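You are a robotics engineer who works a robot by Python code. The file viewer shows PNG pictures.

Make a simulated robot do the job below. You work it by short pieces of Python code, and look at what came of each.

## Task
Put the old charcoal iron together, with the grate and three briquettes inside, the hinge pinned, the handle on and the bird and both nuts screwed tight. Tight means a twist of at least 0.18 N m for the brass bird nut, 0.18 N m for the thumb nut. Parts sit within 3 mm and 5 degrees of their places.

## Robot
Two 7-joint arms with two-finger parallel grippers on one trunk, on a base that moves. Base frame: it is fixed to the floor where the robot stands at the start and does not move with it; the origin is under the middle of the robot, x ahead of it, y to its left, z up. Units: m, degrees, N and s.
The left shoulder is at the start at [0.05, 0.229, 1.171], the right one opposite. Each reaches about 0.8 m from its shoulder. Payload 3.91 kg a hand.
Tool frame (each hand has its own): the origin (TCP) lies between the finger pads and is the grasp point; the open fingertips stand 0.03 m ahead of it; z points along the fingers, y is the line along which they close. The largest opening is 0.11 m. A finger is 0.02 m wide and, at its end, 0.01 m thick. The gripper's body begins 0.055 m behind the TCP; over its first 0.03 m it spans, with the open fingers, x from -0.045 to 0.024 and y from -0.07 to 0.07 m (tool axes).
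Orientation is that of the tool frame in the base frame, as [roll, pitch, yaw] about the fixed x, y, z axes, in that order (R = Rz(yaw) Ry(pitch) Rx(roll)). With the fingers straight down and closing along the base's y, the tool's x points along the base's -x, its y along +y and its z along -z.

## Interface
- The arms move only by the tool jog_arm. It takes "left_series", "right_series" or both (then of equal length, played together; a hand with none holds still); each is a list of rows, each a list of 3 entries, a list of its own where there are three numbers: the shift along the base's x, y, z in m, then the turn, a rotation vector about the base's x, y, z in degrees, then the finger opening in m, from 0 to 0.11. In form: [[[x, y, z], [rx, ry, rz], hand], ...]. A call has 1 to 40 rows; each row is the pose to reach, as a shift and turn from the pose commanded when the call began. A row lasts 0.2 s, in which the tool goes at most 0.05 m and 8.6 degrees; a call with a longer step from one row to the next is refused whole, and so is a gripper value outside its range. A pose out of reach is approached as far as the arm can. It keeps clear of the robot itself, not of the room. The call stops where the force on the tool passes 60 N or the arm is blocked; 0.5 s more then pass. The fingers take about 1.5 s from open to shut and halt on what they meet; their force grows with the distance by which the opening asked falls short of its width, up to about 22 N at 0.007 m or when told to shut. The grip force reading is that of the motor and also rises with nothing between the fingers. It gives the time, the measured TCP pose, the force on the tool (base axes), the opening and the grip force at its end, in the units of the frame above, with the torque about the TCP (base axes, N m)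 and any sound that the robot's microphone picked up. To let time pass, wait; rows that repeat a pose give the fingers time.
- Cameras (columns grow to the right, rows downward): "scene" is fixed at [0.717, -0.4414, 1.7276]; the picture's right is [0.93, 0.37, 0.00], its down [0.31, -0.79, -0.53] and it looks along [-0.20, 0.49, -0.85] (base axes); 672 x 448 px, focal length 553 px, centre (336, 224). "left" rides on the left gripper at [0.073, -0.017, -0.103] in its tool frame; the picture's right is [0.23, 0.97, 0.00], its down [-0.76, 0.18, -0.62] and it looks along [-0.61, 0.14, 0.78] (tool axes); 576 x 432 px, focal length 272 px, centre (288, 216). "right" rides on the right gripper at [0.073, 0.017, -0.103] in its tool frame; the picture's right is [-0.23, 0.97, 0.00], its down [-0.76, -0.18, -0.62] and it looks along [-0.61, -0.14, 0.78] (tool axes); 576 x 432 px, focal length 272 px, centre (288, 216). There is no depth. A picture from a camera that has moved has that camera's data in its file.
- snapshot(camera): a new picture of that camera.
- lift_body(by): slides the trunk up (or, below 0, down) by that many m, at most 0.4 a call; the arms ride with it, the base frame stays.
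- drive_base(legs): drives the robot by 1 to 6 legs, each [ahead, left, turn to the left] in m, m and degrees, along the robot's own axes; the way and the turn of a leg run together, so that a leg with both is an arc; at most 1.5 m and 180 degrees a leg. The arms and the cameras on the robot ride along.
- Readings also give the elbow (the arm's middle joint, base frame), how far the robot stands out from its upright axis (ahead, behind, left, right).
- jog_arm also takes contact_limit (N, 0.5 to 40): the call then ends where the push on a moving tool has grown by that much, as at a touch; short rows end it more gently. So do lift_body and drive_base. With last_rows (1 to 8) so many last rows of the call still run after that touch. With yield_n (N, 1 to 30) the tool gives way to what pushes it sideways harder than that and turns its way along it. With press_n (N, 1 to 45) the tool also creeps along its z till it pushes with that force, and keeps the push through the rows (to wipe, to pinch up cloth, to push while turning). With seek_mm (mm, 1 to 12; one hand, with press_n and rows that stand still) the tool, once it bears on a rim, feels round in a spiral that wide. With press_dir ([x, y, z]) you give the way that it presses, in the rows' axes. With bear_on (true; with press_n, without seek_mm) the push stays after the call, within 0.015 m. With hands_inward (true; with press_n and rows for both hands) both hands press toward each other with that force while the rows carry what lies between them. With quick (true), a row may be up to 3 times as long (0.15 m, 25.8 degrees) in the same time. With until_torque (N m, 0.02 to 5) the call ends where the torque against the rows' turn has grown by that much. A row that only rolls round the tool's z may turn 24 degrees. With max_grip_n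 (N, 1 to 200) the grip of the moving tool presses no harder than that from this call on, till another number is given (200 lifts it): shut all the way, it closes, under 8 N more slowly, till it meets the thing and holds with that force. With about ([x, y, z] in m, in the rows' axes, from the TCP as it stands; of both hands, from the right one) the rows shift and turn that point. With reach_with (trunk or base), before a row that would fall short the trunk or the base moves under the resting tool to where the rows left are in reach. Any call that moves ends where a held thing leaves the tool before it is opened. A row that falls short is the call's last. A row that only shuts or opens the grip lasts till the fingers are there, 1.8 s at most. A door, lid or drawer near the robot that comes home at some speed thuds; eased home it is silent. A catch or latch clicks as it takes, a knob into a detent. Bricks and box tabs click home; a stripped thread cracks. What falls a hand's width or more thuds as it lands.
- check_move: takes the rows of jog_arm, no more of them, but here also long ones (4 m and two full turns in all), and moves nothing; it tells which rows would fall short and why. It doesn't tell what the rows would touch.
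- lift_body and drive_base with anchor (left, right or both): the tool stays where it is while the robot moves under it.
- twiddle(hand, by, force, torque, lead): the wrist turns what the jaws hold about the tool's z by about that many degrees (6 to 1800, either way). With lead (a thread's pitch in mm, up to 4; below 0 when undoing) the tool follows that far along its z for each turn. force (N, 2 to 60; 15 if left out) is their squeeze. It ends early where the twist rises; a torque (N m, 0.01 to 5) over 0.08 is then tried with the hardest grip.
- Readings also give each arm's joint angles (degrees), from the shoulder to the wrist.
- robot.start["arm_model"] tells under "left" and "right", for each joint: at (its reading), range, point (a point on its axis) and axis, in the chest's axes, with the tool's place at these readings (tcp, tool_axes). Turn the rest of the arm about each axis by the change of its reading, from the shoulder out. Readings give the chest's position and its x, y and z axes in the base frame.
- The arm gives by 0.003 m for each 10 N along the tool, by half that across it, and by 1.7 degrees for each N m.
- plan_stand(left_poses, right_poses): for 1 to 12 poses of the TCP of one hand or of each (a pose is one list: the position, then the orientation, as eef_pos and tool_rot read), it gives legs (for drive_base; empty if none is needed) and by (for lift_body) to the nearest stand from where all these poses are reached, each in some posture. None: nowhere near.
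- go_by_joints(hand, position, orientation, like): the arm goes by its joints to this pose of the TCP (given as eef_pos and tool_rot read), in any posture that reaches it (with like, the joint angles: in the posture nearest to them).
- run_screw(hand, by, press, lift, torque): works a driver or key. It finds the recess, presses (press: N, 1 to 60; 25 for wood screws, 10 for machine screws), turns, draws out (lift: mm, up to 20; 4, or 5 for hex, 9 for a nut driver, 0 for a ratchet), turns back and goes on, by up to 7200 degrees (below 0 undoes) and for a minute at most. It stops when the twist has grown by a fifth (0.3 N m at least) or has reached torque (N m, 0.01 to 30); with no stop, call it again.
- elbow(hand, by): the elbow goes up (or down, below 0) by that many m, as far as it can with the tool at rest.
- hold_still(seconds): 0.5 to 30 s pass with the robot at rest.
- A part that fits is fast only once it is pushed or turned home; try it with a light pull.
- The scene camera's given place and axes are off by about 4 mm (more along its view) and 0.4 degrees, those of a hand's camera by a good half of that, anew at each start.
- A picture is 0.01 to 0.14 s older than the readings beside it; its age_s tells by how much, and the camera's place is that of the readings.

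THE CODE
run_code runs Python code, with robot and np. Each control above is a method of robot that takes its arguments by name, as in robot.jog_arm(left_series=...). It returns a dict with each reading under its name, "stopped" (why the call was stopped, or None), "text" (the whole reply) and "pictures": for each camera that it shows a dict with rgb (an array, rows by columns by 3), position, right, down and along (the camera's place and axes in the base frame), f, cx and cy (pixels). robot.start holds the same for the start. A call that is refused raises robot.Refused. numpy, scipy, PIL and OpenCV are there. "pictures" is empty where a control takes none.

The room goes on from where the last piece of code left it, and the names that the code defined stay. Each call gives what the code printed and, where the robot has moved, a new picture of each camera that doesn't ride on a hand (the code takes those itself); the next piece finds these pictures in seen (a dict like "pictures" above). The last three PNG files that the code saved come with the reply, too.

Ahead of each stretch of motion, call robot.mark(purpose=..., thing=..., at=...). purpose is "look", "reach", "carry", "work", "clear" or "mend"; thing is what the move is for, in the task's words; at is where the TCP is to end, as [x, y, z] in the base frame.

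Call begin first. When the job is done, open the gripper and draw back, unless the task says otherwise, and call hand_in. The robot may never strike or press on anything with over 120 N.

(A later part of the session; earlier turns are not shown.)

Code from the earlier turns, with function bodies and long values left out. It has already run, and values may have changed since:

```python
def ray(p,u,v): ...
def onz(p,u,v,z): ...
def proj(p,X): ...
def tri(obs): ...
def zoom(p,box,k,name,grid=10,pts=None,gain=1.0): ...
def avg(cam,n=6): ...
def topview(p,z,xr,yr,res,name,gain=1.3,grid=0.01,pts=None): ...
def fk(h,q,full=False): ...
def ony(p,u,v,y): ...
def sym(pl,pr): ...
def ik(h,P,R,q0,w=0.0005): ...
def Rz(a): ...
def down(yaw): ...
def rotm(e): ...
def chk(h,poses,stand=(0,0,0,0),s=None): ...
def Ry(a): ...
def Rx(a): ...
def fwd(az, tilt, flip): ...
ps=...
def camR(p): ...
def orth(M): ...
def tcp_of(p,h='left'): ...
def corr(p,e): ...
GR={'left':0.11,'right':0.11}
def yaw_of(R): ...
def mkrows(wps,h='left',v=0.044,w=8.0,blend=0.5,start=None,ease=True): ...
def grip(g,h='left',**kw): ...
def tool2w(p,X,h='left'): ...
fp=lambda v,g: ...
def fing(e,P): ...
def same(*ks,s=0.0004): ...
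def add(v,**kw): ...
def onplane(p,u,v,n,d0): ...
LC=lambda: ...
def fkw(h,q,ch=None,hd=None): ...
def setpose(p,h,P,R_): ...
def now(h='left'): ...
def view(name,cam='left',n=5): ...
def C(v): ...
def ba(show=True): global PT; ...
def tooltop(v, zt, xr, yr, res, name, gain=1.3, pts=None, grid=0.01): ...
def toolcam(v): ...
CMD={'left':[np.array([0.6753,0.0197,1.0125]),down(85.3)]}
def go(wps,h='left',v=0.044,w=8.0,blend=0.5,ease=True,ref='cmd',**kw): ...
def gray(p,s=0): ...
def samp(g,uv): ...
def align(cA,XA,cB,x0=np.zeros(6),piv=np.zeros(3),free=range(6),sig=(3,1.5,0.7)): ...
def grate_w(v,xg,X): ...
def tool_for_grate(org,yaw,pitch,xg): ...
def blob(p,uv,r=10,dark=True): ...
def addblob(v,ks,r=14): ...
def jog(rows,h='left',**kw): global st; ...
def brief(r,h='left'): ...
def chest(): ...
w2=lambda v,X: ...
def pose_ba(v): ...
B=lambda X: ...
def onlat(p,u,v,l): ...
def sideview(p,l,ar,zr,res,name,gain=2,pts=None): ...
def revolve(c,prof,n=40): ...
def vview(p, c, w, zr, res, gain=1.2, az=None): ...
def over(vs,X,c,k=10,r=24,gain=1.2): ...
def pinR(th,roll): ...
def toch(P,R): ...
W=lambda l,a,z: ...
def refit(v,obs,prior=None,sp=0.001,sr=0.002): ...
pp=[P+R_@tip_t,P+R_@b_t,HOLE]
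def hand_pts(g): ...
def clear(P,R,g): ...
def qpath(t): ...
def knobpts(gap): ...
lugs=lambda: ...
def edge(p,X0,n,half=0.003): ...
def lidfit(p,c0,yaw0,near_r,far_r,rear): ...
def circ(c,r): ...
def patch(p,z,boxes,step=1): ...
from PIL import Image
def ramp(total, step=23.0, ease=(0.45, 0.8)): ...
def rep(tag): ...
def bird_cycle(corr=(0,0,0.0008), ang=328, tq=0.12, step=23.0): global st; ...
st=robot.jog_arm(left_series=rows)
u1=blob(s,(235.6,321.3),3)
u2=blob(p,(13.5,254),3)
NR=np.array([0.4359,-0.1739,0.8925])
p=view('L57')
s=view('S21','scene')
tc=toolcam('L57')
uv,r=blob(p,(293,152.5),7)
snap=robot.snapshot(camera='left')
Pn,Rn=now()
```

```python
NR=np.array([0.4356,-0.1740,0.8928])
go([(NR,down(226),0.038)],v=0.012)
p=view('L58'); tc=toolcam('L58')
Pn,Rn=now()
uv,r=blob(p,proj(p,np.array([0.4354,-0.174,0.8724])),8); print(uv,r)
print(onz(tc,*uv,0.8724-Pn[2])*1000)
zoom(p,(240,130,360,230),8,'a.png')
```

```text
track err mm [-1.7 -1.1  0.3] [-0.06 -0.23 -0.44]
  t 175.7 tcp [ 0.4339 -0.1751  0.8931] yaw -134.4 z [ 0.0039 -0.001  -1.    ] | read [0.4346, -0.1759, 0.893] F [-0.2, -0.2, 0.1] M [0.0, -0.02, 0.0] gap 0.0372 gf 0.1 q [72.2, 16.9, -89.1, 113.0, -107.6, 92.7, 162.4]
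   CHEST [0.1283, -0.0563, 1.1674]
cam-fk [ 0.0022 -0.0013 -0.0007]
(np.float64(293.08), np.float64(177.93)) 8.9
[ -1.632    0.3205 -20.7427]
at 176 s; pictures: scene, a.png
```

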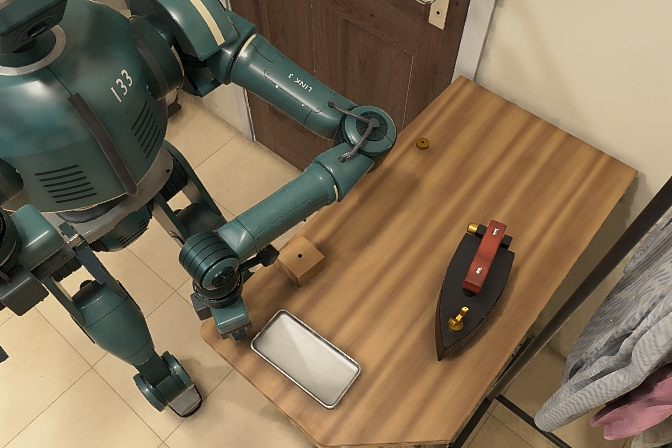

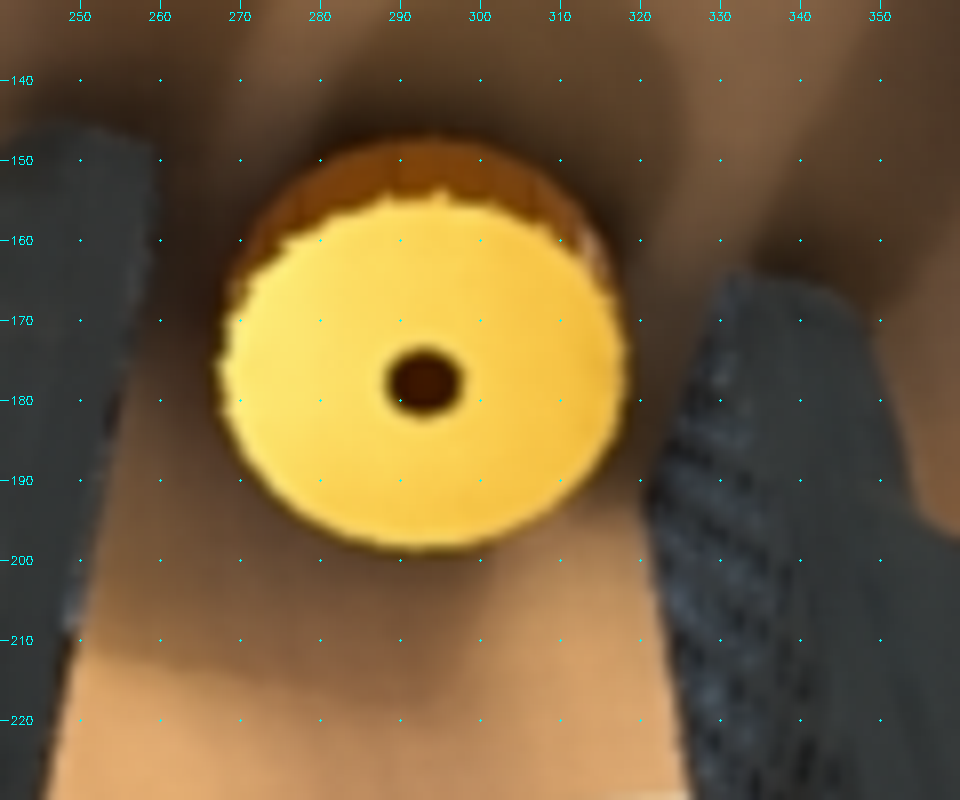

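```python
d=[0.0012,0.0011,-0.0003]
st=robot.jog_arm(left_series=[[d,[0,0,0],0.034],[d,[0,0,0],0.030],[d,[0,0,0],0.0]])
CMD['left'][0]=CMD['left'][0]+np.array(d); GR['left']=0
brief(st)
p=view('L59'); tc=toolcam('L59')
Pn,Rn=now()
uv,r=blob(p,(293,179),8); print(uv,r)
print(onz(tc,*uv,0.8724-Pn[2])*1000)
zoom(p,(240,130,360,230),8,'a.png')
```

```text
t 176.8 tcp [ 0.4354 -0.1746  0.8927] yaw -134.4 z [ 0.0037 -0.0011 -1.    ] | read [0.4359, -0.1746, 0.893] F [0.4, 0.3, -1.2] M [0.0, 0.03, 0.0] gap 0.023 gf 21.9 q [72.2, 17.1, -89.1, 112.9, -107.6, 92.6, 162.2]
   CHEST [0.1283, -0.0563, 1.1674]
cam-fk [-0.0004  0.0002  0.0012]
(np.float64(292.08), np.float64(179.7)) 8.8
[ -0.7033   0.0029 -20.3404]
at 177 s; pictures: scene, a.png
```

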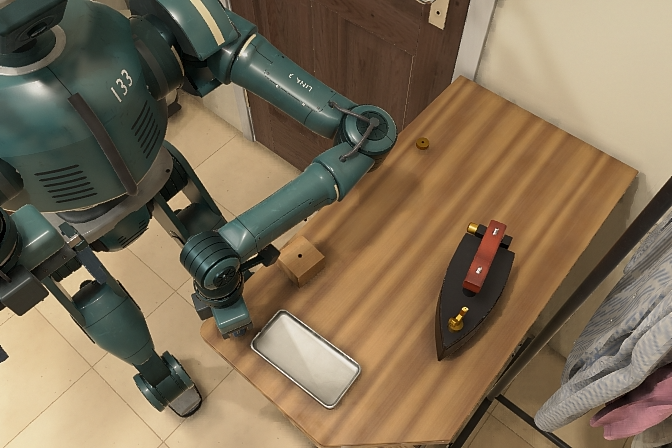

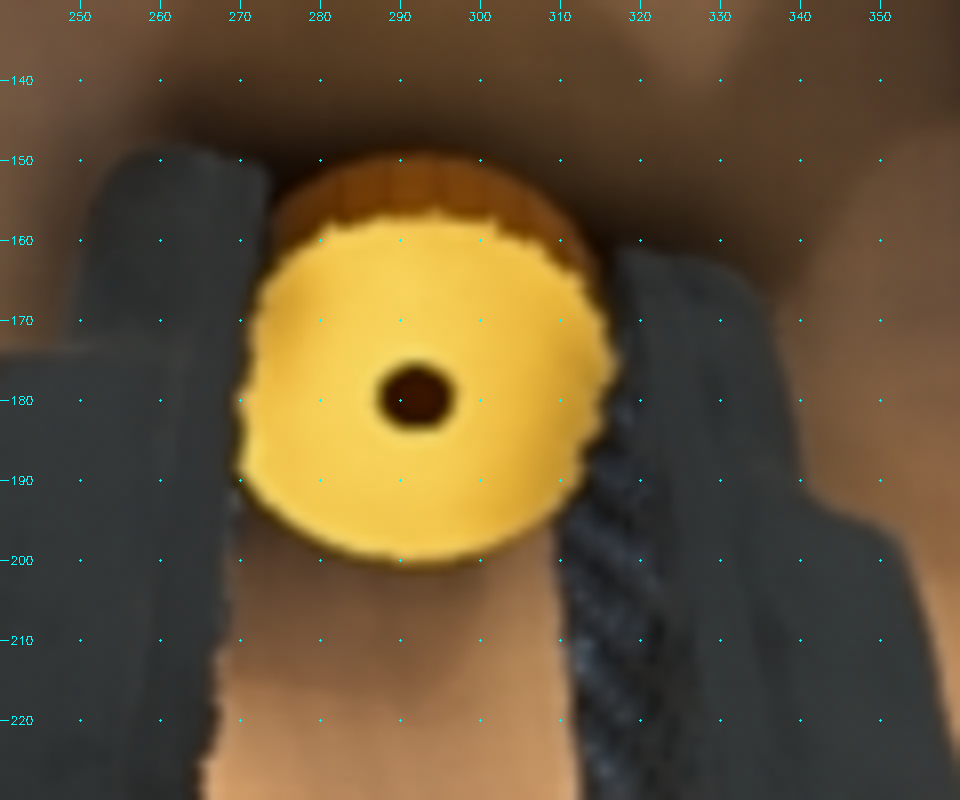

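```python
SF=np.array([0.7753,-0.0117,1.0105]); SR=np.array([0.7835,0.0630,1.0105])
yaw=292
ex=np.array([np.cos(np.radians(yaw)),np.sin(np.radians(yaw)),0])
T=SF+0.0007*ex+[0,0,0.0325]
robot.mark(purpose="carry", thing="thumb nut", at=[float(T[0]),float(T[1]),1.037])
P0=CMD['left'][0].copy()
wps=[(P0+[0.004,0.002,0.04],down(226),0),(T+[-0.03,-0.014,0.036],down(yaw-2),0),(T+[0,0,0.022],down(yaw),0),(T+[0,0,0.006],down(yaw),0)]
rr=mkrows(wps); rr=rr[0] if isinstance(rr,tuple) else rr
for r_ in rr: print(np.round(P0+np.array(r_[0]),4), np.round(r_[1],1))
print(robot.check_move(left_series=rr)['text'])
```

```text
[ 0.4396 -0.171   0.9131] [0.  0.1 0.2]
[ 0.4608 -0.1604  0.9412] [0.1 0.2 4.3]
[ 0.4954 -0.144   0.9578] [ 0.   0.2 11.5]
[ 0.5301 -0.1275  0.9745] [ 0.   0.2 18.8]
[ 0.5647 -0.1111  0.9912] [ 0.   0.2 26.1]
[ 0.5994 -0.0946  1.0078] [-0.   0.2 33.4]
[ 0.6341 -0.0782  1.0245] [-0.   0.2 40.6]
[ 0.6687 -0.0618  1.0411] [-0.   0.2 47.9]
[ 0.7034 -0.0453  1.0578] [-0.   0.2 55.2]
[ 0.738  -0.0289  1.0739] [-0.1  0.2 62.5]
[ 0.7726 -0.0127  1.0665] [-0.1  0.2 66.1]
[ 0.777  -0.0107  1.0488] [-0.1  0.2 66.4]
every row is in reach
at 177 s; pictures: scene
```

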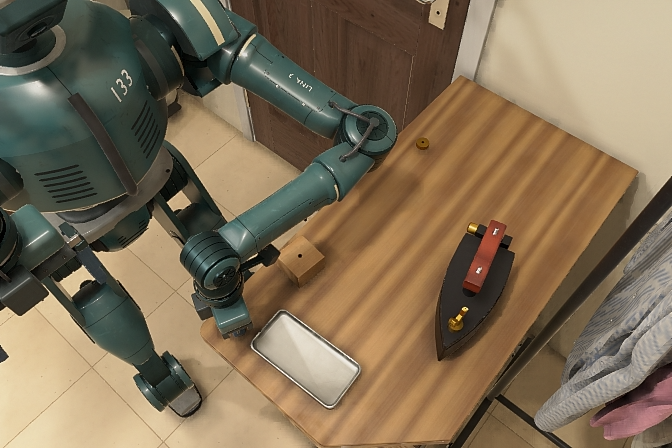

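```python
yaw=288
ex=np.array([np.cos(np.radians(yaw)),np.sin(np.radians(yaw)),0])
T=SF+0.0007*ex+[0,0,0.0325]
P0,R0=now()
wps=[(P0+[0.004,0.002,0.04],down(225),0),(T+[-0.03,-0.014,0.036],down(yaw-3),0),(T+[0,0,0.020],down(yaw),0)]
rr=mkrows(wps); rr=list(rr[0] if isinstance(rr,tuple) else rr)
last=rr[-1]
for dz in (0.009,0.0135,0.015):
    rr.append([[last[0][0],last[0][1],last[0][2]-dz],last[1],0.0])
print(np.round(P0+np.array(rr[-1][0]),4), T)
print(robot.check_move(left_series=rr)['text'])
st=robot.jog_arm(left_series=rr); brief(st)
CMD['left']=[T+[0,0,0.005],down(yaw)]
p=view('L60'); s=view('S22','scene')
Image.fromarray(np.clip(p['rgb'],0,255).astype(np.uint8)).resize((1152,864)).save('b.png')
zoom(s,(440,220,540,320),9,'c.png')
```

```text
[ 0.7755 -0.0124  1.048 ] [ 0.7755 -0.0124  1.043 ]
every row is in reach
  t 180.2 tcp [ 0.7768 -0.0118  1.0487] yaw -71.8 z [ 0.0034 -0.0017 -1.    ] | read [0.7763, -0.0115, 1.0487] F [-0.2, 0.8, 1.5] M [0.0, 0.0, 0.03] gap 0.023 gf 21.9 q [92.0, 34.7, -78.8, 61.4, -94.6, 101.4, 155.9]
   CHEST [0.1284, -0.0563, 1.1668]
cam-fk [-0.0004  0.0001 -0.0003]
at 180 s; pictures: scene, b.png, c.png
```

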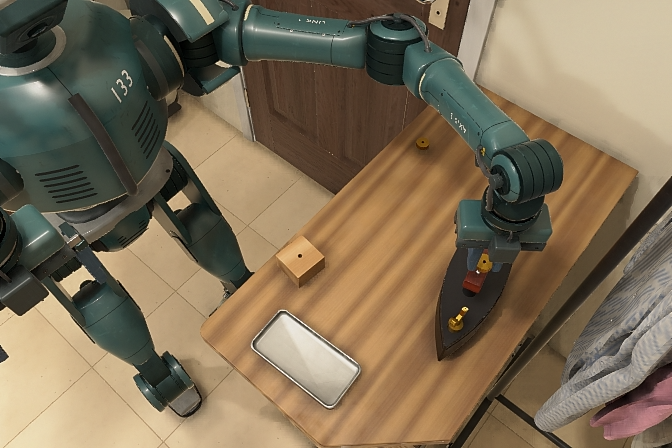

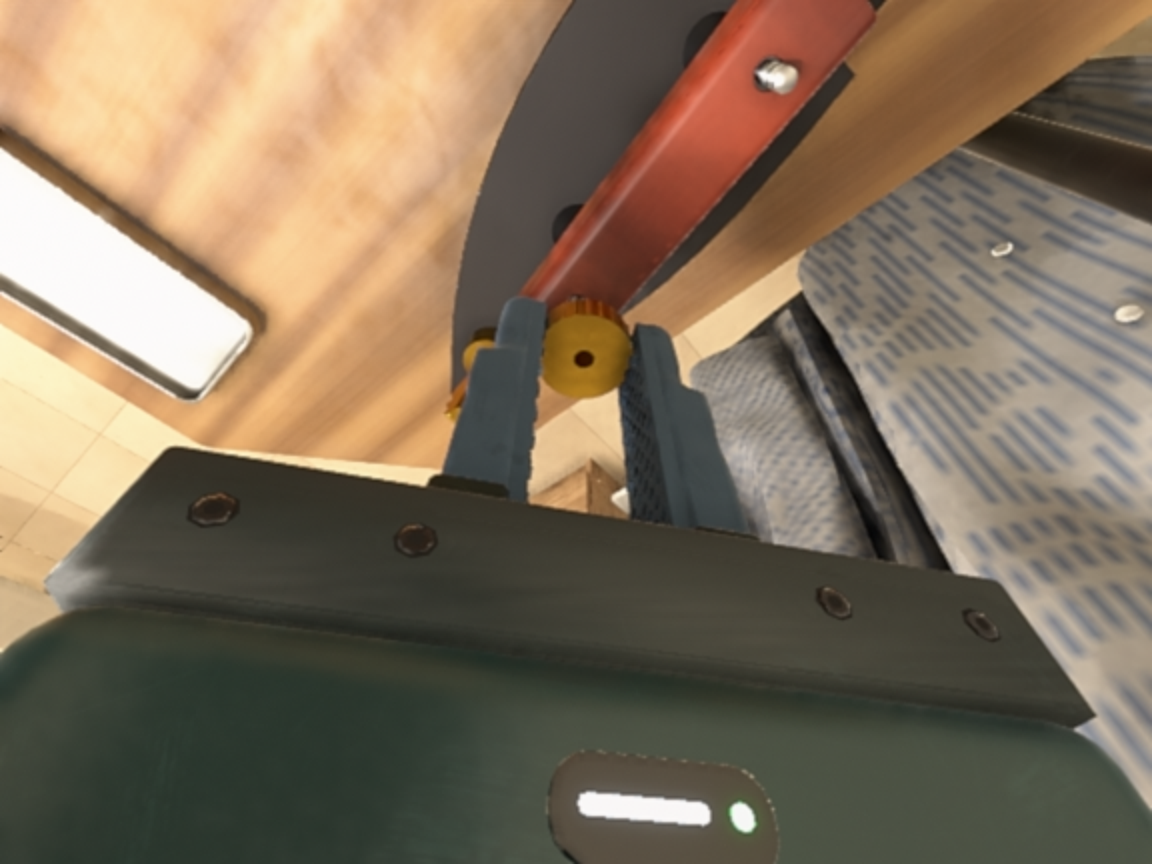

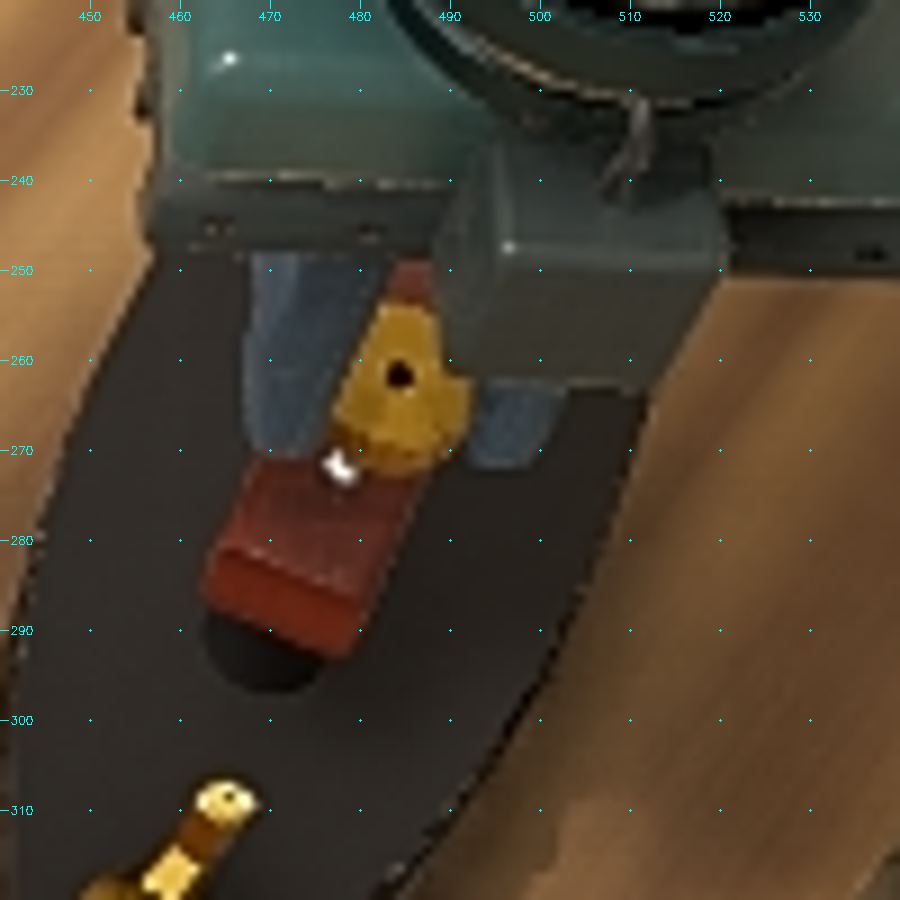

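```python
tc=toolcam('L60'); Pn,Rn=now()
uvn,r=blob(p,(292,179.5),8); print('nut hole hand',uvn,r, onz(tc,*uvn,-0.0203)*1000)
us,r=blob(s,(484.4,261.5),3); print('nut hole scene',us,r)
print('tri',tri([(s,*us),(p,*uvn)]))
print('scene on z',onz(s,*us,Pn[2]-0.0203))
S21=C('S21')
pts=list(circ(SF,0.0028))+list(circ(SF-[0,0,0.0129],0.0028))+list(circ(SR,0.0028))+list(circ(SR-[0,0,0.0129],0.0028))
zoom(S21,(466,258,492,284),36,'a.png',pts=pts)
zoom(p,(368,20,408,60),24,'b.png',pts=pts)
zoom(p,(270,135,310,175),24,'c.png',pts=pts,gain=2.0)
```

```text
nut hole hand (np.float64(291.99), np.float64(179.58)) 9.0 [ -0.7867  -0.0663 -20.3   ]
nut hole scene (np.float64(484.4), np.float64(261.74)) 2.8
tri (array([ 0.7768, -0.0113,  1.028 ]), [[-0.1, -0.0], [0.3, 0.1]])
scene on z [ 0.7769 -0.0116  1.0284]
at 180 s; pictures: a.png, b.png, c.png
```

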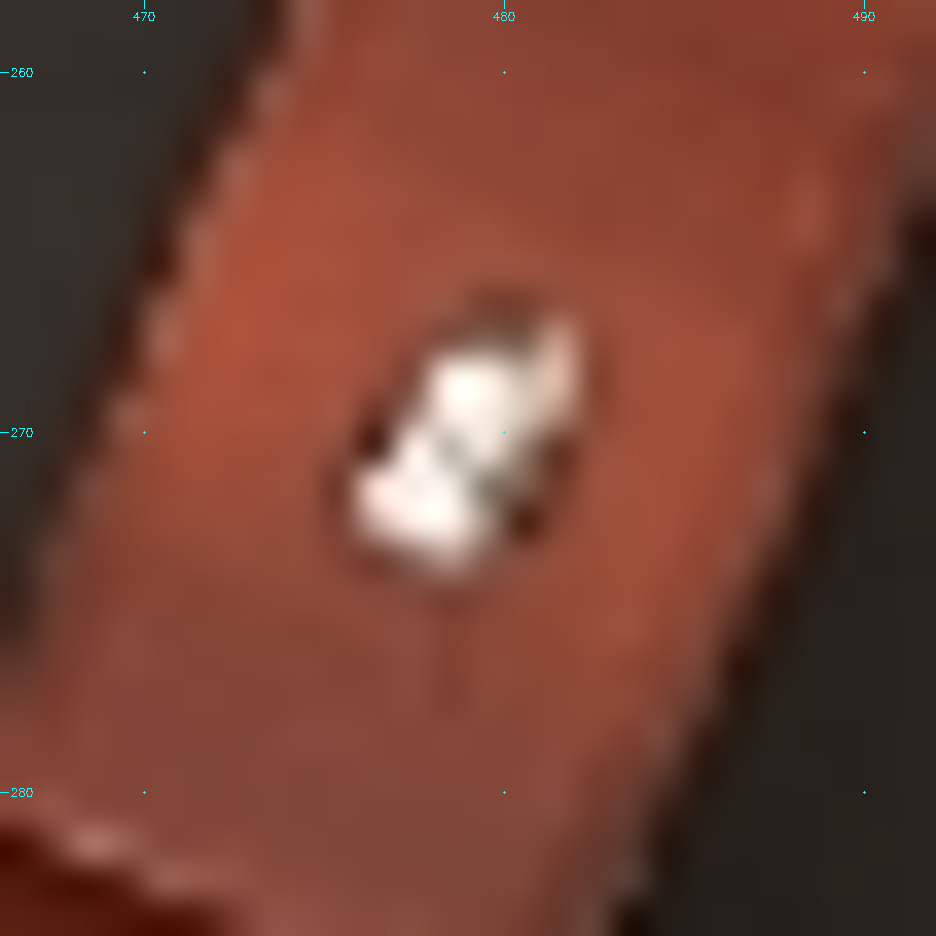

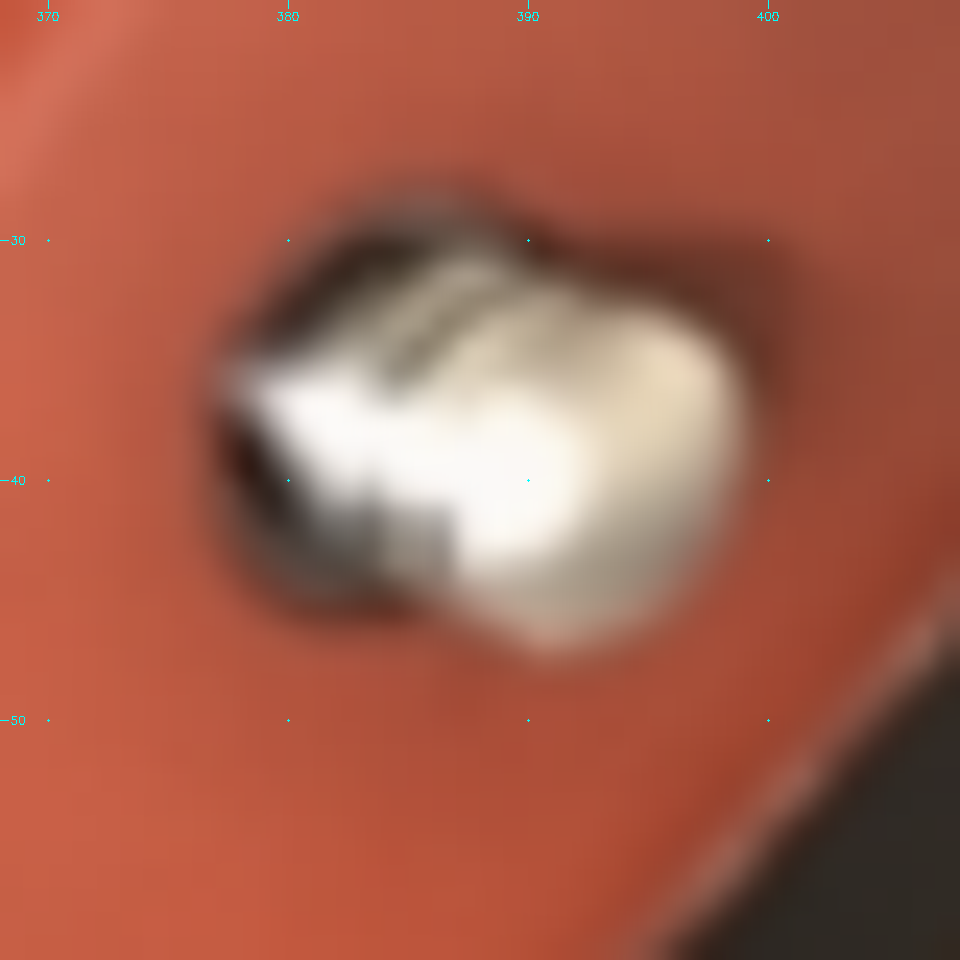

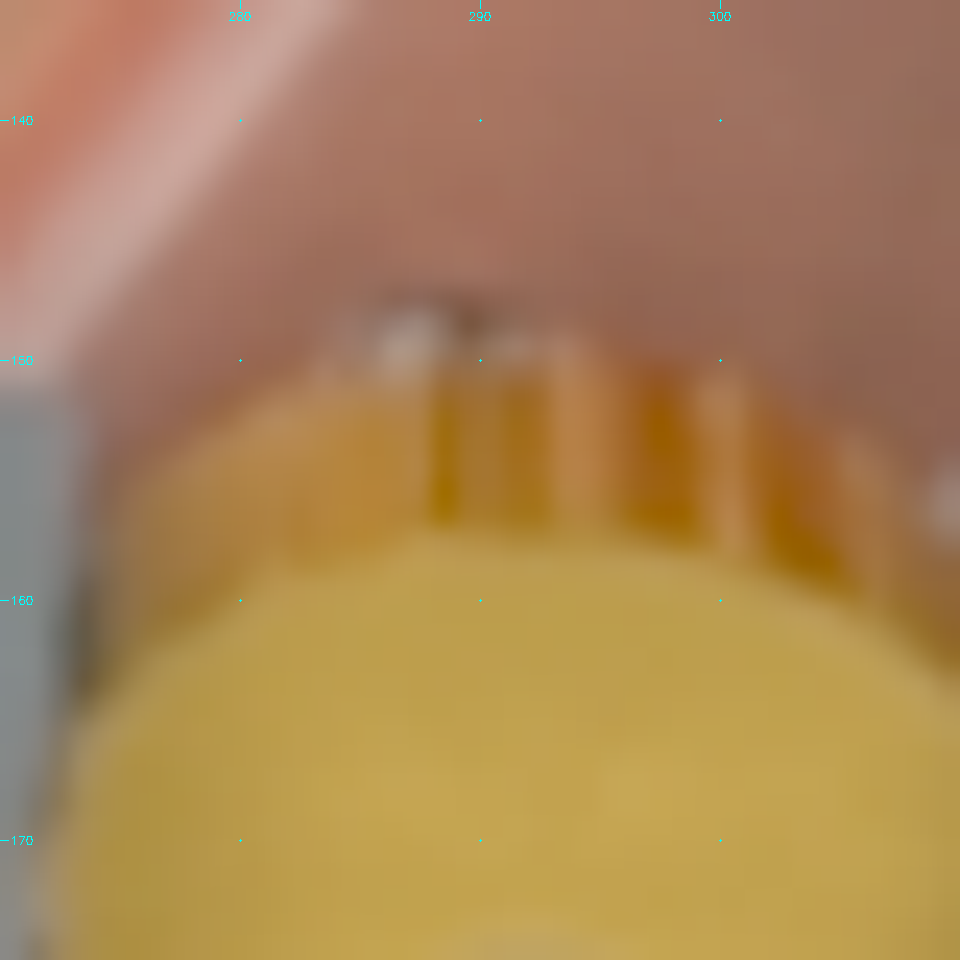

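```python
print('rear tip',onz(p,393.0,40.0,1.0100),'rear hole',onz(p,384.0,37.0,0.9976),'nut',onz(p,*uvn,1.0284),'front rim',onz(p,288.6,147.2,0.9976))
print('scene front tip',onz(S21,480.0,267.8,1.0105),'base',onz(S21,478.2,271.9,0.9976))
P3=np.array(pts)
pp=[proj(p,x) for x in P3]; ps=[proj(S21,x) for x in P3]
zoom(S21,(466,215,512,284),14,'a.png',pts=ps[::3])
zoom(p,(368,20,408,60),24,'b.png',pts=pp[::2])
zoom(p,(270,135,310,175),24,'c.png',pts=pp[::2],gain=1.3)
print(p['position'])
```

```text
rear tip [0.783 0.063 1.01 ] rear hole [0.7825 0.0627 0.9976] nut [ 0.7765 -0.0111  1.0284] front rim [ 0.7729 -0.0086  0.9976]
scene front tip [ 0.7748 -0.0128  1.0105] base [ 0.775  -0.0128  0.9976]
Traceback (most recent call last):
  File "code95", line 4, in <module>
    pp=[proj(p,x) for x in P3]; ps=[proj(S21,x) for x in P3]
        ~~~~^^^^^
  File "code2", line 10, in proj
    d=np.array(X,float)-p['position']; z=d@p['along']
      ~~~~~~~~~~~~~~~~~^~~~~~~~~~~~~~
ValueError: operands could not be broadcast together with shapes (2,) (3,)
at 180 s; pictures: none, as the robot has not moved
```

```python
rows=[[[-0.0014,-0.0005,-0.0015],[0,0,0],0.0],[[-0.0019,-0.0007,-0.003],[0,0,0],0.0],[[-0.0019,-0.0007,-0.0042],[0,0,0],0.0]]
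st=robot.jog_arm(left_series=rows); brief(st)
p=view('L61'); s=view('S23','scene'); Pn,Rn=now()
uvn,r=blob(p,(292,179.5),8); us,r=blob(s,(482.4,263.3),3)
print(us,'nut scene',onz(s,*us,Pn[2]-0.0205),'nut hand',onz(p,*uvn,Pn[2]-0.0205))
def c3(c,r,n=24): return [np.array([c[0]+r*np.cos(t),c[1]+r*np.sin(t),c[2]]) for t in np.linspace(0,2*np.pi,n,endpoint=False)]
N=onz(p,*uvn,Pn[2]-0.0205)
Rr=np.array([N[0]+0.0082,N[1]+0.0747,1.010])
pp=[proj(p,x) for x in c3(Rr,0.0027)+c3(Rr-[0,0,0.0124],0.0035)]
zoom(p,(372,22,412,62),24,'b.png',pts=pp)
```

```text
t 181.1 tcp [ 0.7744 -0.0129  1.0436] yaw -71.7 z [ 0.003  -0.0009 -1.    ] | read [0.774, -0.0124, 1.0435] F [-0.2, -0.2, -0.4] M [0.02, 0.01, 0.0] gap 0.023 gf 21.8 q [91.4, 35.0, -78.8, 62.4, -94.7, 101.0, 156.6]
   CHEST [0.1284, -0.0563, 1.1668]
cam-fk [ 0.0003 -0.0006  0.0006]
(np.float64(481.84), np.float64(263.48)) nut scene [ 0.7746 -0.0124  1.0231] nut hand [ 0.7743 -0.0123  1.0231]
at 181 s; pictures: scene, b.png
```

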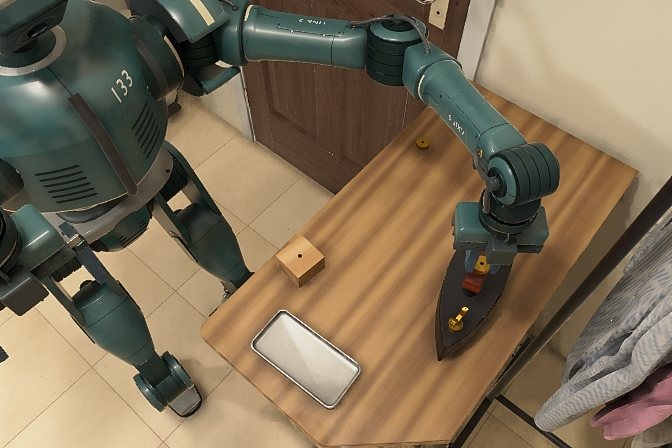

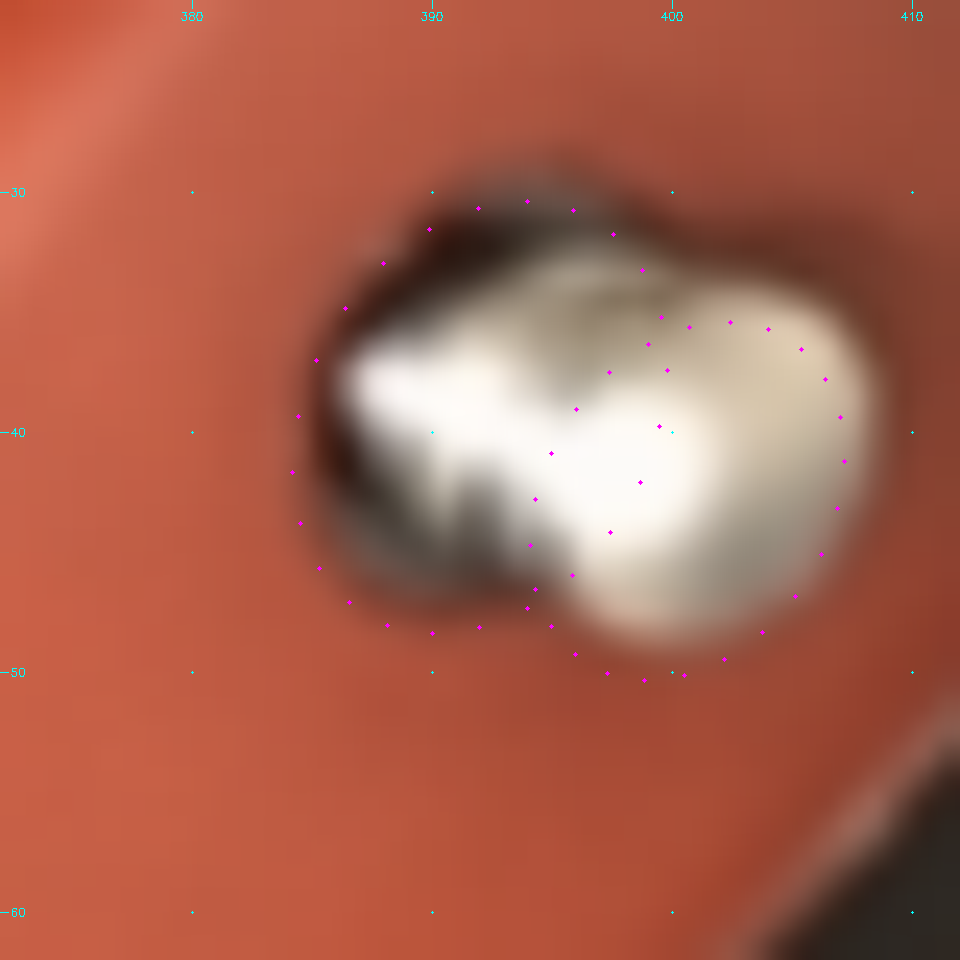

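```python
rows=[[[0.0002,0.0004,-0.0002],[0,0,0],0.0]]+[[[0.0002,0.0004,-dz],[0,0,0],0.0] for dz in np.arange(0.001,0.0091,0.001)]
st=robot.jog_arm(left_series=rows,contact_limit=3.5); brief(st); print(st['stopped'])
p=view('L62'); s=view('S24','scene'); Pn,Rn=now()
uvn,r=blob(p,(292,179.5),8); print(uvn)
zoom(p,(240,130,360,230),8,'a.png',gain=1.5)
```

```text
t 183.8 tcp [ 0.7753 -0.0119  1.0343] yaw -71.8 z [ 0.004  -0.0011 -1.    ] | read [0.7758, -0.012, 1.0347] F [0.6, -0.2, 0.1] M [0.0, -0.08, 0.0] gap 0.023 gf 21.9 q [90.5, 35.3, -79.0, 62.7, -95.0, 100.0, 156.5]
   > stopped in row 10 (left hand): the force on the tool changed by as much as was asked; the commanded pose now lies on the row's line, as far along as the tool got
   CHEST [0.1285, -0.0564, 1.1668]
stopped in row 10 (left hand): the force on the tool changed by as much as was asked; the commanded pose now lies on the row's line, as far along as the tool got
cam-fk [0.0006 0.0005 0.    ]
(np.float64(292.02), np.float64(179.53))
at 184 s; pictures: scene, a.png
```

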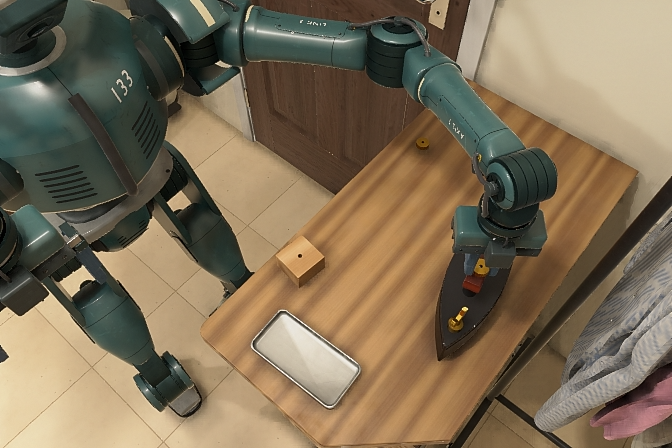

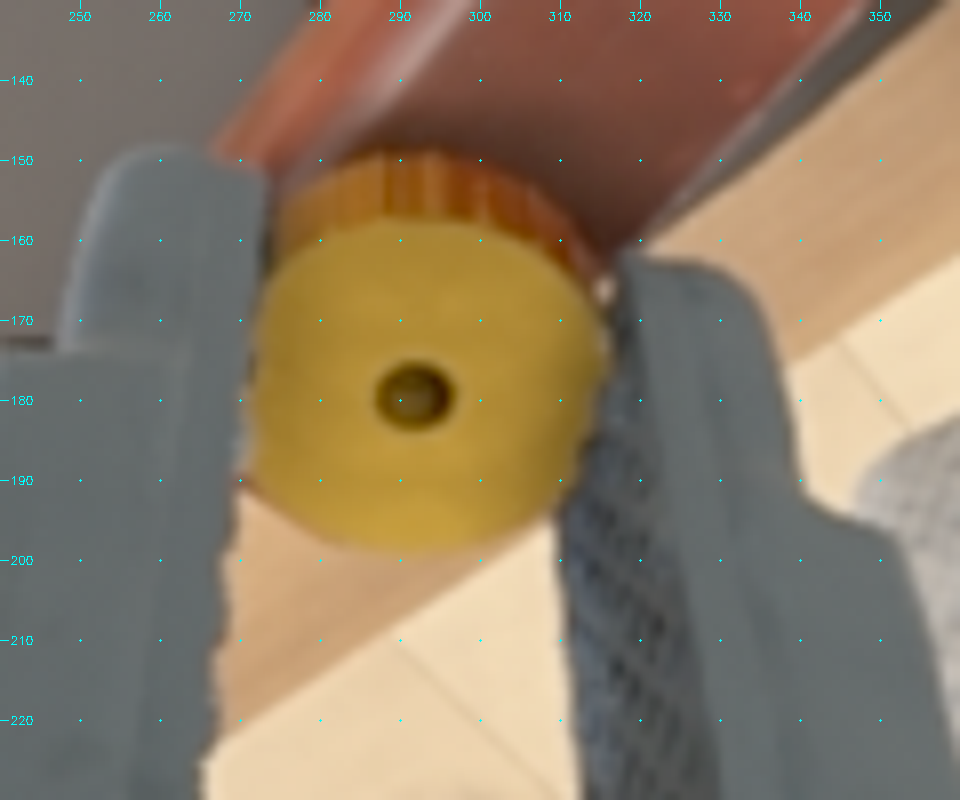

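```python
robot.mark(purpose="work", thing="thumb nut", at=[0.7753,-0.0117,1.030])
ab=[float(x) for x in -0.00075*ex]
rows=[[[0,0,0],[0,0,float(a)],0.0] for a in ramp(-320)]
try:
    print(robot.check_move(left_series=rows,about=ab)['text'])
except Exception as e: print('ERR',e)
Pa=now()[0]
try:
    st=robot.jog_arm(left_series=rows, press_n=3, until_torque=0.15, about=ab)
    Pb=rep('stroke'); print((Pb-Pa)*1000)
except robot.Refused as e: print('refused',e)
p=view('L63')
uvn,r=blob(p,(292,179.5),8); print(uvn)
zoom(p,(240,130,360,230),8,'a.png',gain=1.3)
```

```text
every row is in reach
stroke t 187.7 FK [ 0.7755 -0.0125  1.0336] eef [0.7763, -0.0124, 1.0349] rot [179.8, 0.0, 147.9] F [2.2, -0.7, 2.5] M [-0.01, -0.02, 0.04] gap 0.023 j7 -163.8 stop None []
[ 0.2691 -0.6291 -0.7764]
cam-fk [ 0.     -0.     -0.0008]
(np.float64(291.99), np.float64(179.7))
at 188 s; pictures: scene, a.png
```

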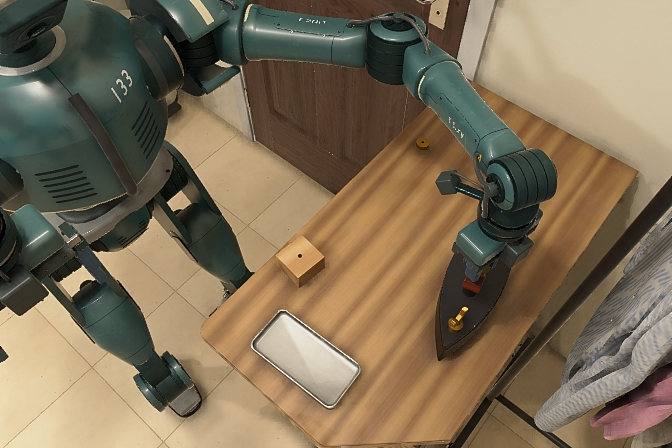

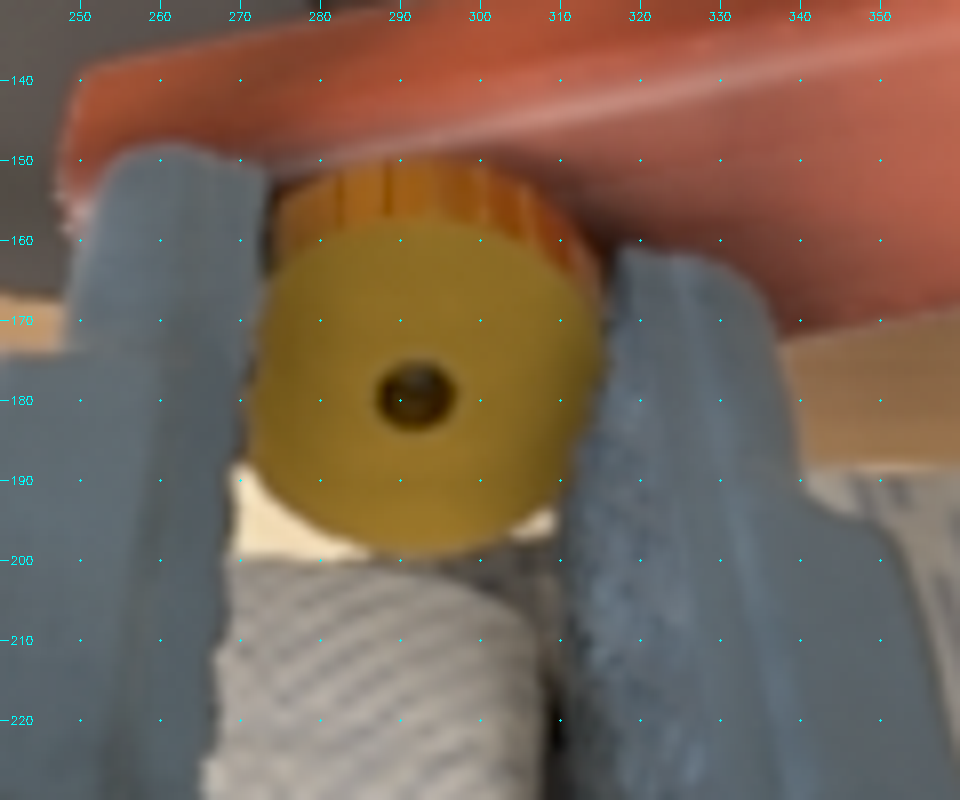

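```python
def nut_back(corr=(0,0,0.0009), ang=328, op=0.035):
    global st
    back=ramp(ang); corr=np.array(corr)
    rows=[[[0,0,0],[0,0,0],op]]+[[[float(x) for x in corr*min(1,2*a/ang)],[0,0,float(a)],op] for a in back]+[[[float(x) for x in corr],[0,0,float(ang)],0.0]]
    st=robot.jog_arm(left_series=rows)
    return rep('shut')
def nut_meas(name):
    global p
    p=view(name); tc=toolcam(name)
    uv,r=blob(p,(292,180),8)
    print('hole',uv,r,'XY at 20.3:',onz(tc,*uv,-0.0203)*1000)
    zoom(p,(240,130,360,230),8,'a.png',gain=1.4)
def nut_stroke(ang=328,step=23,tq=0.1,**kw):
    global st
    Pa=now()[0]
    st=robot.jog_arm(left_series=[[[0,0,0],[0,0,float(a)],0.0] for a in ramp(-ang,step)], press_n=3, until_torque=tq,**kw)
    Pb=rep('stroke'); print((Pb-Pa)*1000)
nut_back((-0.0003,0.0003,0.0009))
nut_meas('L64')
zoom(p,(380,20,440,70),14,'b.png'); zoom(C('L62'),(380,20,440,70),14,'c.png')
```

```text
shut t 192.2 FK [ 0.7755 -0.0114  1.0342] eef [0.775, -0.0112, 1.0326] rot [-179.8, 0.3, 116.4] F [-0.3, -0.8, 0.3] M [-0.02, 0.01, 0.06] gap 0.0242 j7 164.5 stop None []
cam-fk [-0.      0.0001 -0.0004]
hole (np.float64(291.77), np.float64(181.42)) 8.5 XY at 20.3: [  0.329    0.0851 -20.3   ]
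at 192 s; pictures: scene, a.png, b.png, c.png
```

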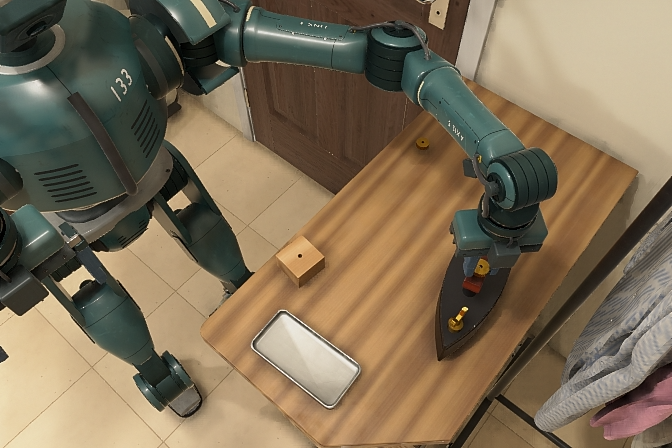

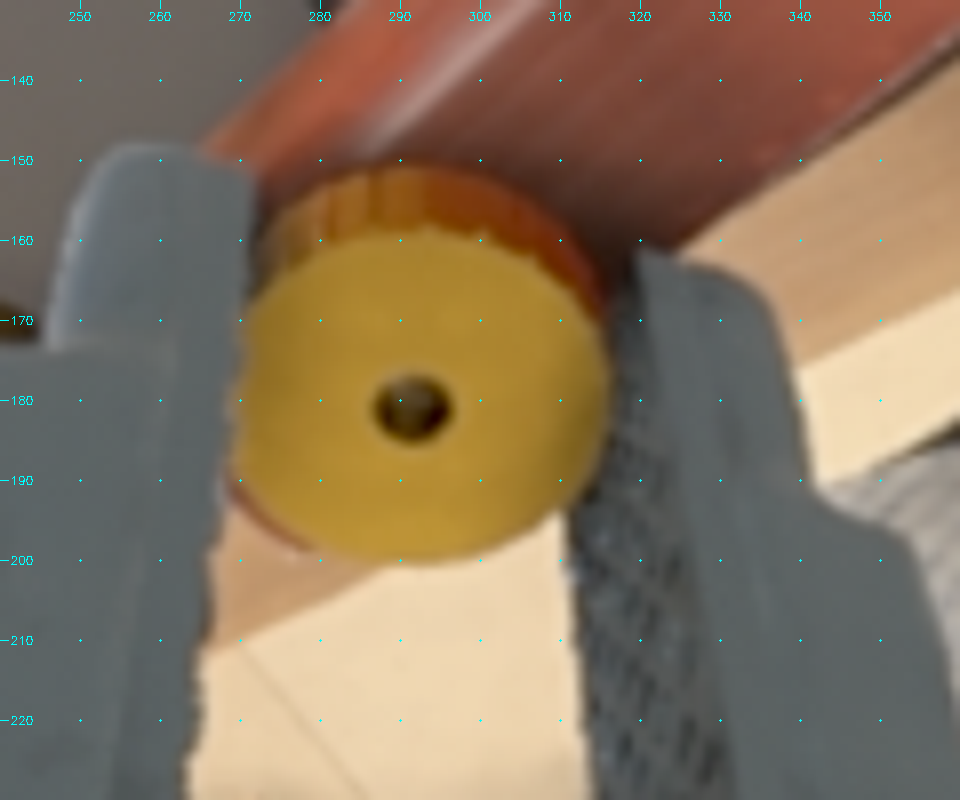

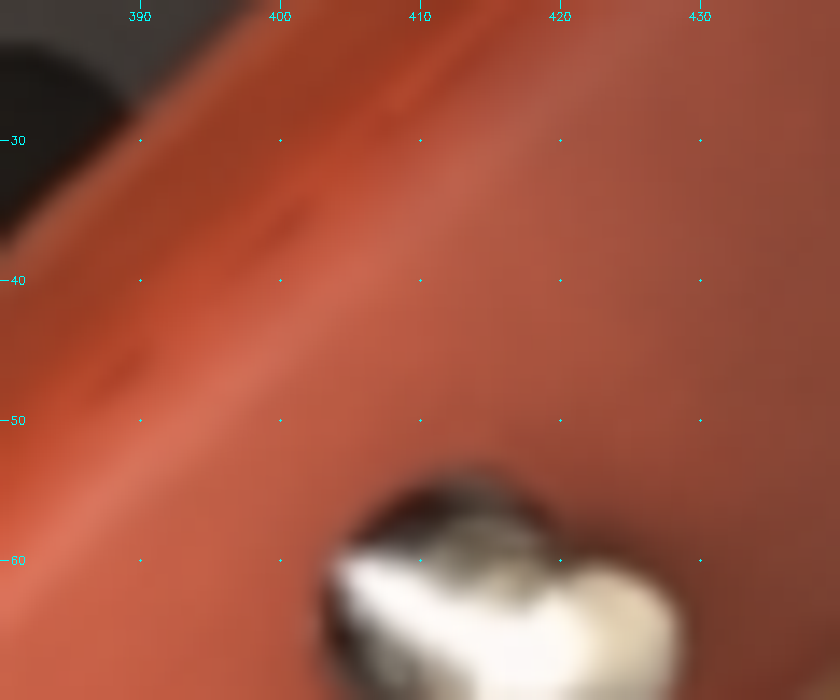

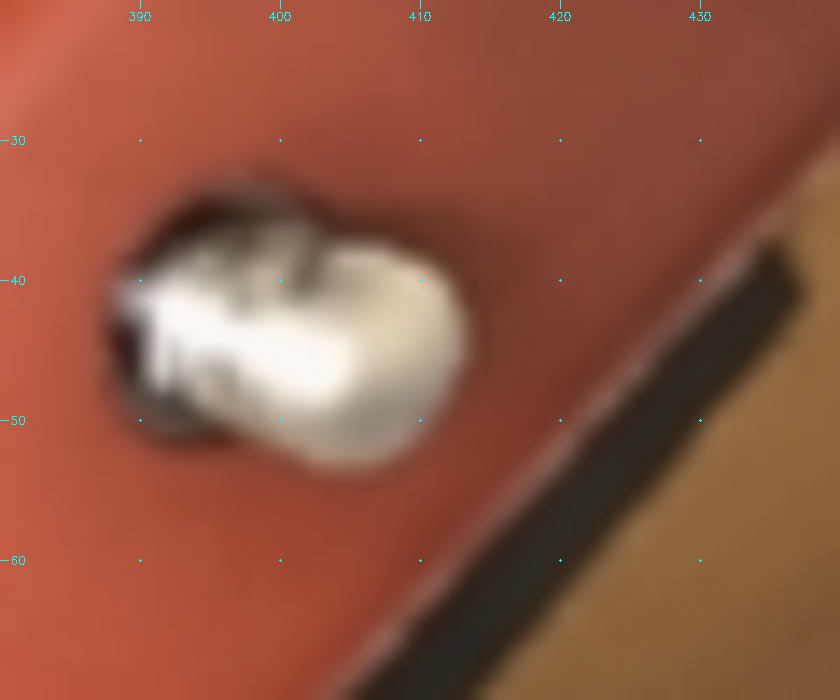

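```python
nut_stroke()
if not st['stopped']:
    nut_back((0.0001,-0.0002,0.001))
    nut_stroke(step=20)
nut_meas('L65')
```

```text
stroke t 196.1 FK [ 0.7755 -0.0111  1.0325] eef [0.775, -0.0111, 1.0318] rot [-179.9, 0.2, 147.9] F [1.1, 0.8, 2.4] M [0.03, -0.04, 0.02] gap 0.0242 j7 -163.9 stop None []
[ 0.074   0.3125 -1.7208]
shut t 200.8 FK [ 0.7757 -0.0104  1.0327] eef [0.775, -0.0111, 1.0322] rot [179.8, 0.1, 116.5] F [1.7, 0.8, -0.4] M [0.01, -0.08, 0.02] gap 0.0246 j7 164.3 stop None []
stroke t 204.8 FK [ 0.7755 -0.0122  1.0318] eef [0.7765, -0.0119, 1.0313] rot [179.9, 0.5, 148.0] F [2.9, 1.1, 5.3] M [-0.02, 0.0, 0.01] gap 0.0246 j7 -163.5 stop None []
[-0.229  -1.7471 -0.9113]
cam-fk [ 0.0003  0.0006 -0.0016]
hole (np.float64(292.41), np.float64(181.99)) 8.0 XY at 20.3: [  0.5913   0.4963 -20.3   ]
at 205 s; pictures: scene, a.png
```

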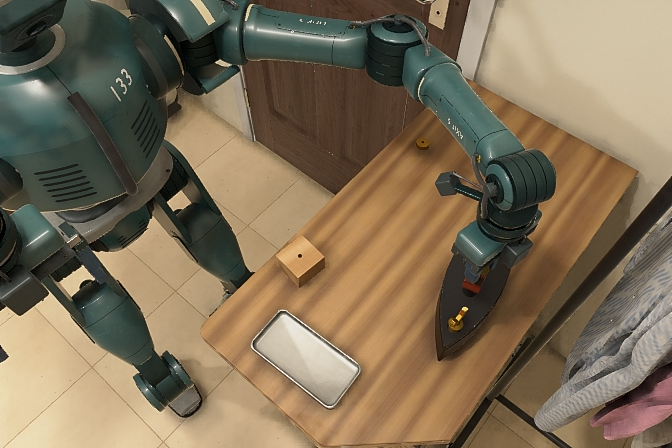

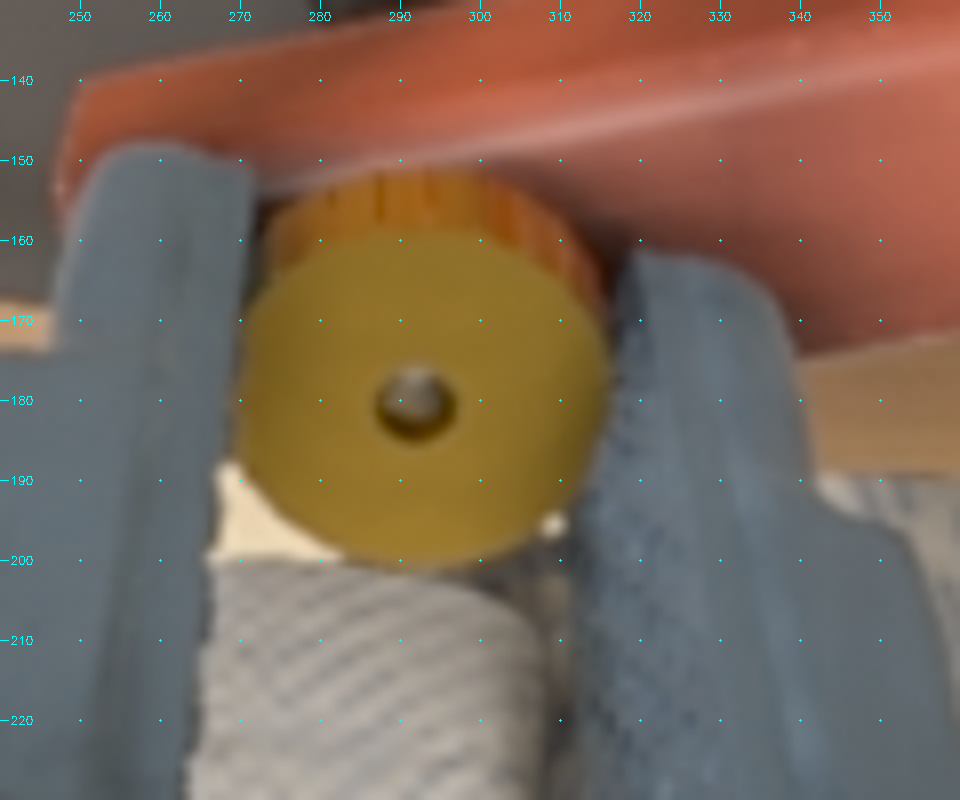

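```python
nut_back((0.0004,0.0,0.0013))
nut_stroke(step=18)
if not st['stopped']:
    nut_back((0.0,0.0,0.001))
    nut_stroke(step=12)
nut_meas('L66')
```

```text
shut t 209.8 FK [ 0.7753 -0.0129  1.0312] eef [0.7748, -0.0122, 1.0302] rot [-179.9, 0.2, 116.4] F [1.0, -0.7, 0.0] M [-0.02, 0.01, -0.01] gap 0.0233 j7 164.2 stop None []
stroke t 214.3 FK [ 0.7763 -0.01    1.0298] eef [0.7754, -0.0114, 1.0286] rot [180.0, 0.3, 148.4] F [2.4, 1.7, 4.1] M [0.05, 0.06, 0.02] gap 0.0231 j7 -163.4 stop None []
[ 1.059   2.874  -1.4016]
shut t 219.3 FK [ 0.7751 -0.0123  1.0293] eef [0.775, -0.0116, 1.0281] rot [179.9, 0.1, 116.2] F [-0.8, 1.0, 0.0] M [0.04, -0.01, 0.02] gap 0.0242 j7 163.8 stop None []
stroke t 222.8 FK [ 0.7753 -0.0117  1.0288] eef [0.7754, -0.0122, 1.0286] rot [-180.0, 0.1, -33.7] F [0.1, 0.5, -0.2] M [0.04, -0.06, -0.14] gap 0.0231 j7 14.2 stop stopped in row 15 (left hand): the torque grew by the amount asked; the commanded pose is now the measured one []
[ 0.1837  0.5876 -0.452 ]
cam-fk [ 0.     -0.0001 -0.0008]
hole (np.float64(291.26), np.float64(184.51)) 7.6 XY at 20.3: [  2.2446   0.2698 -20.3   ]
at 223 s; pictures: scene, a.png
```

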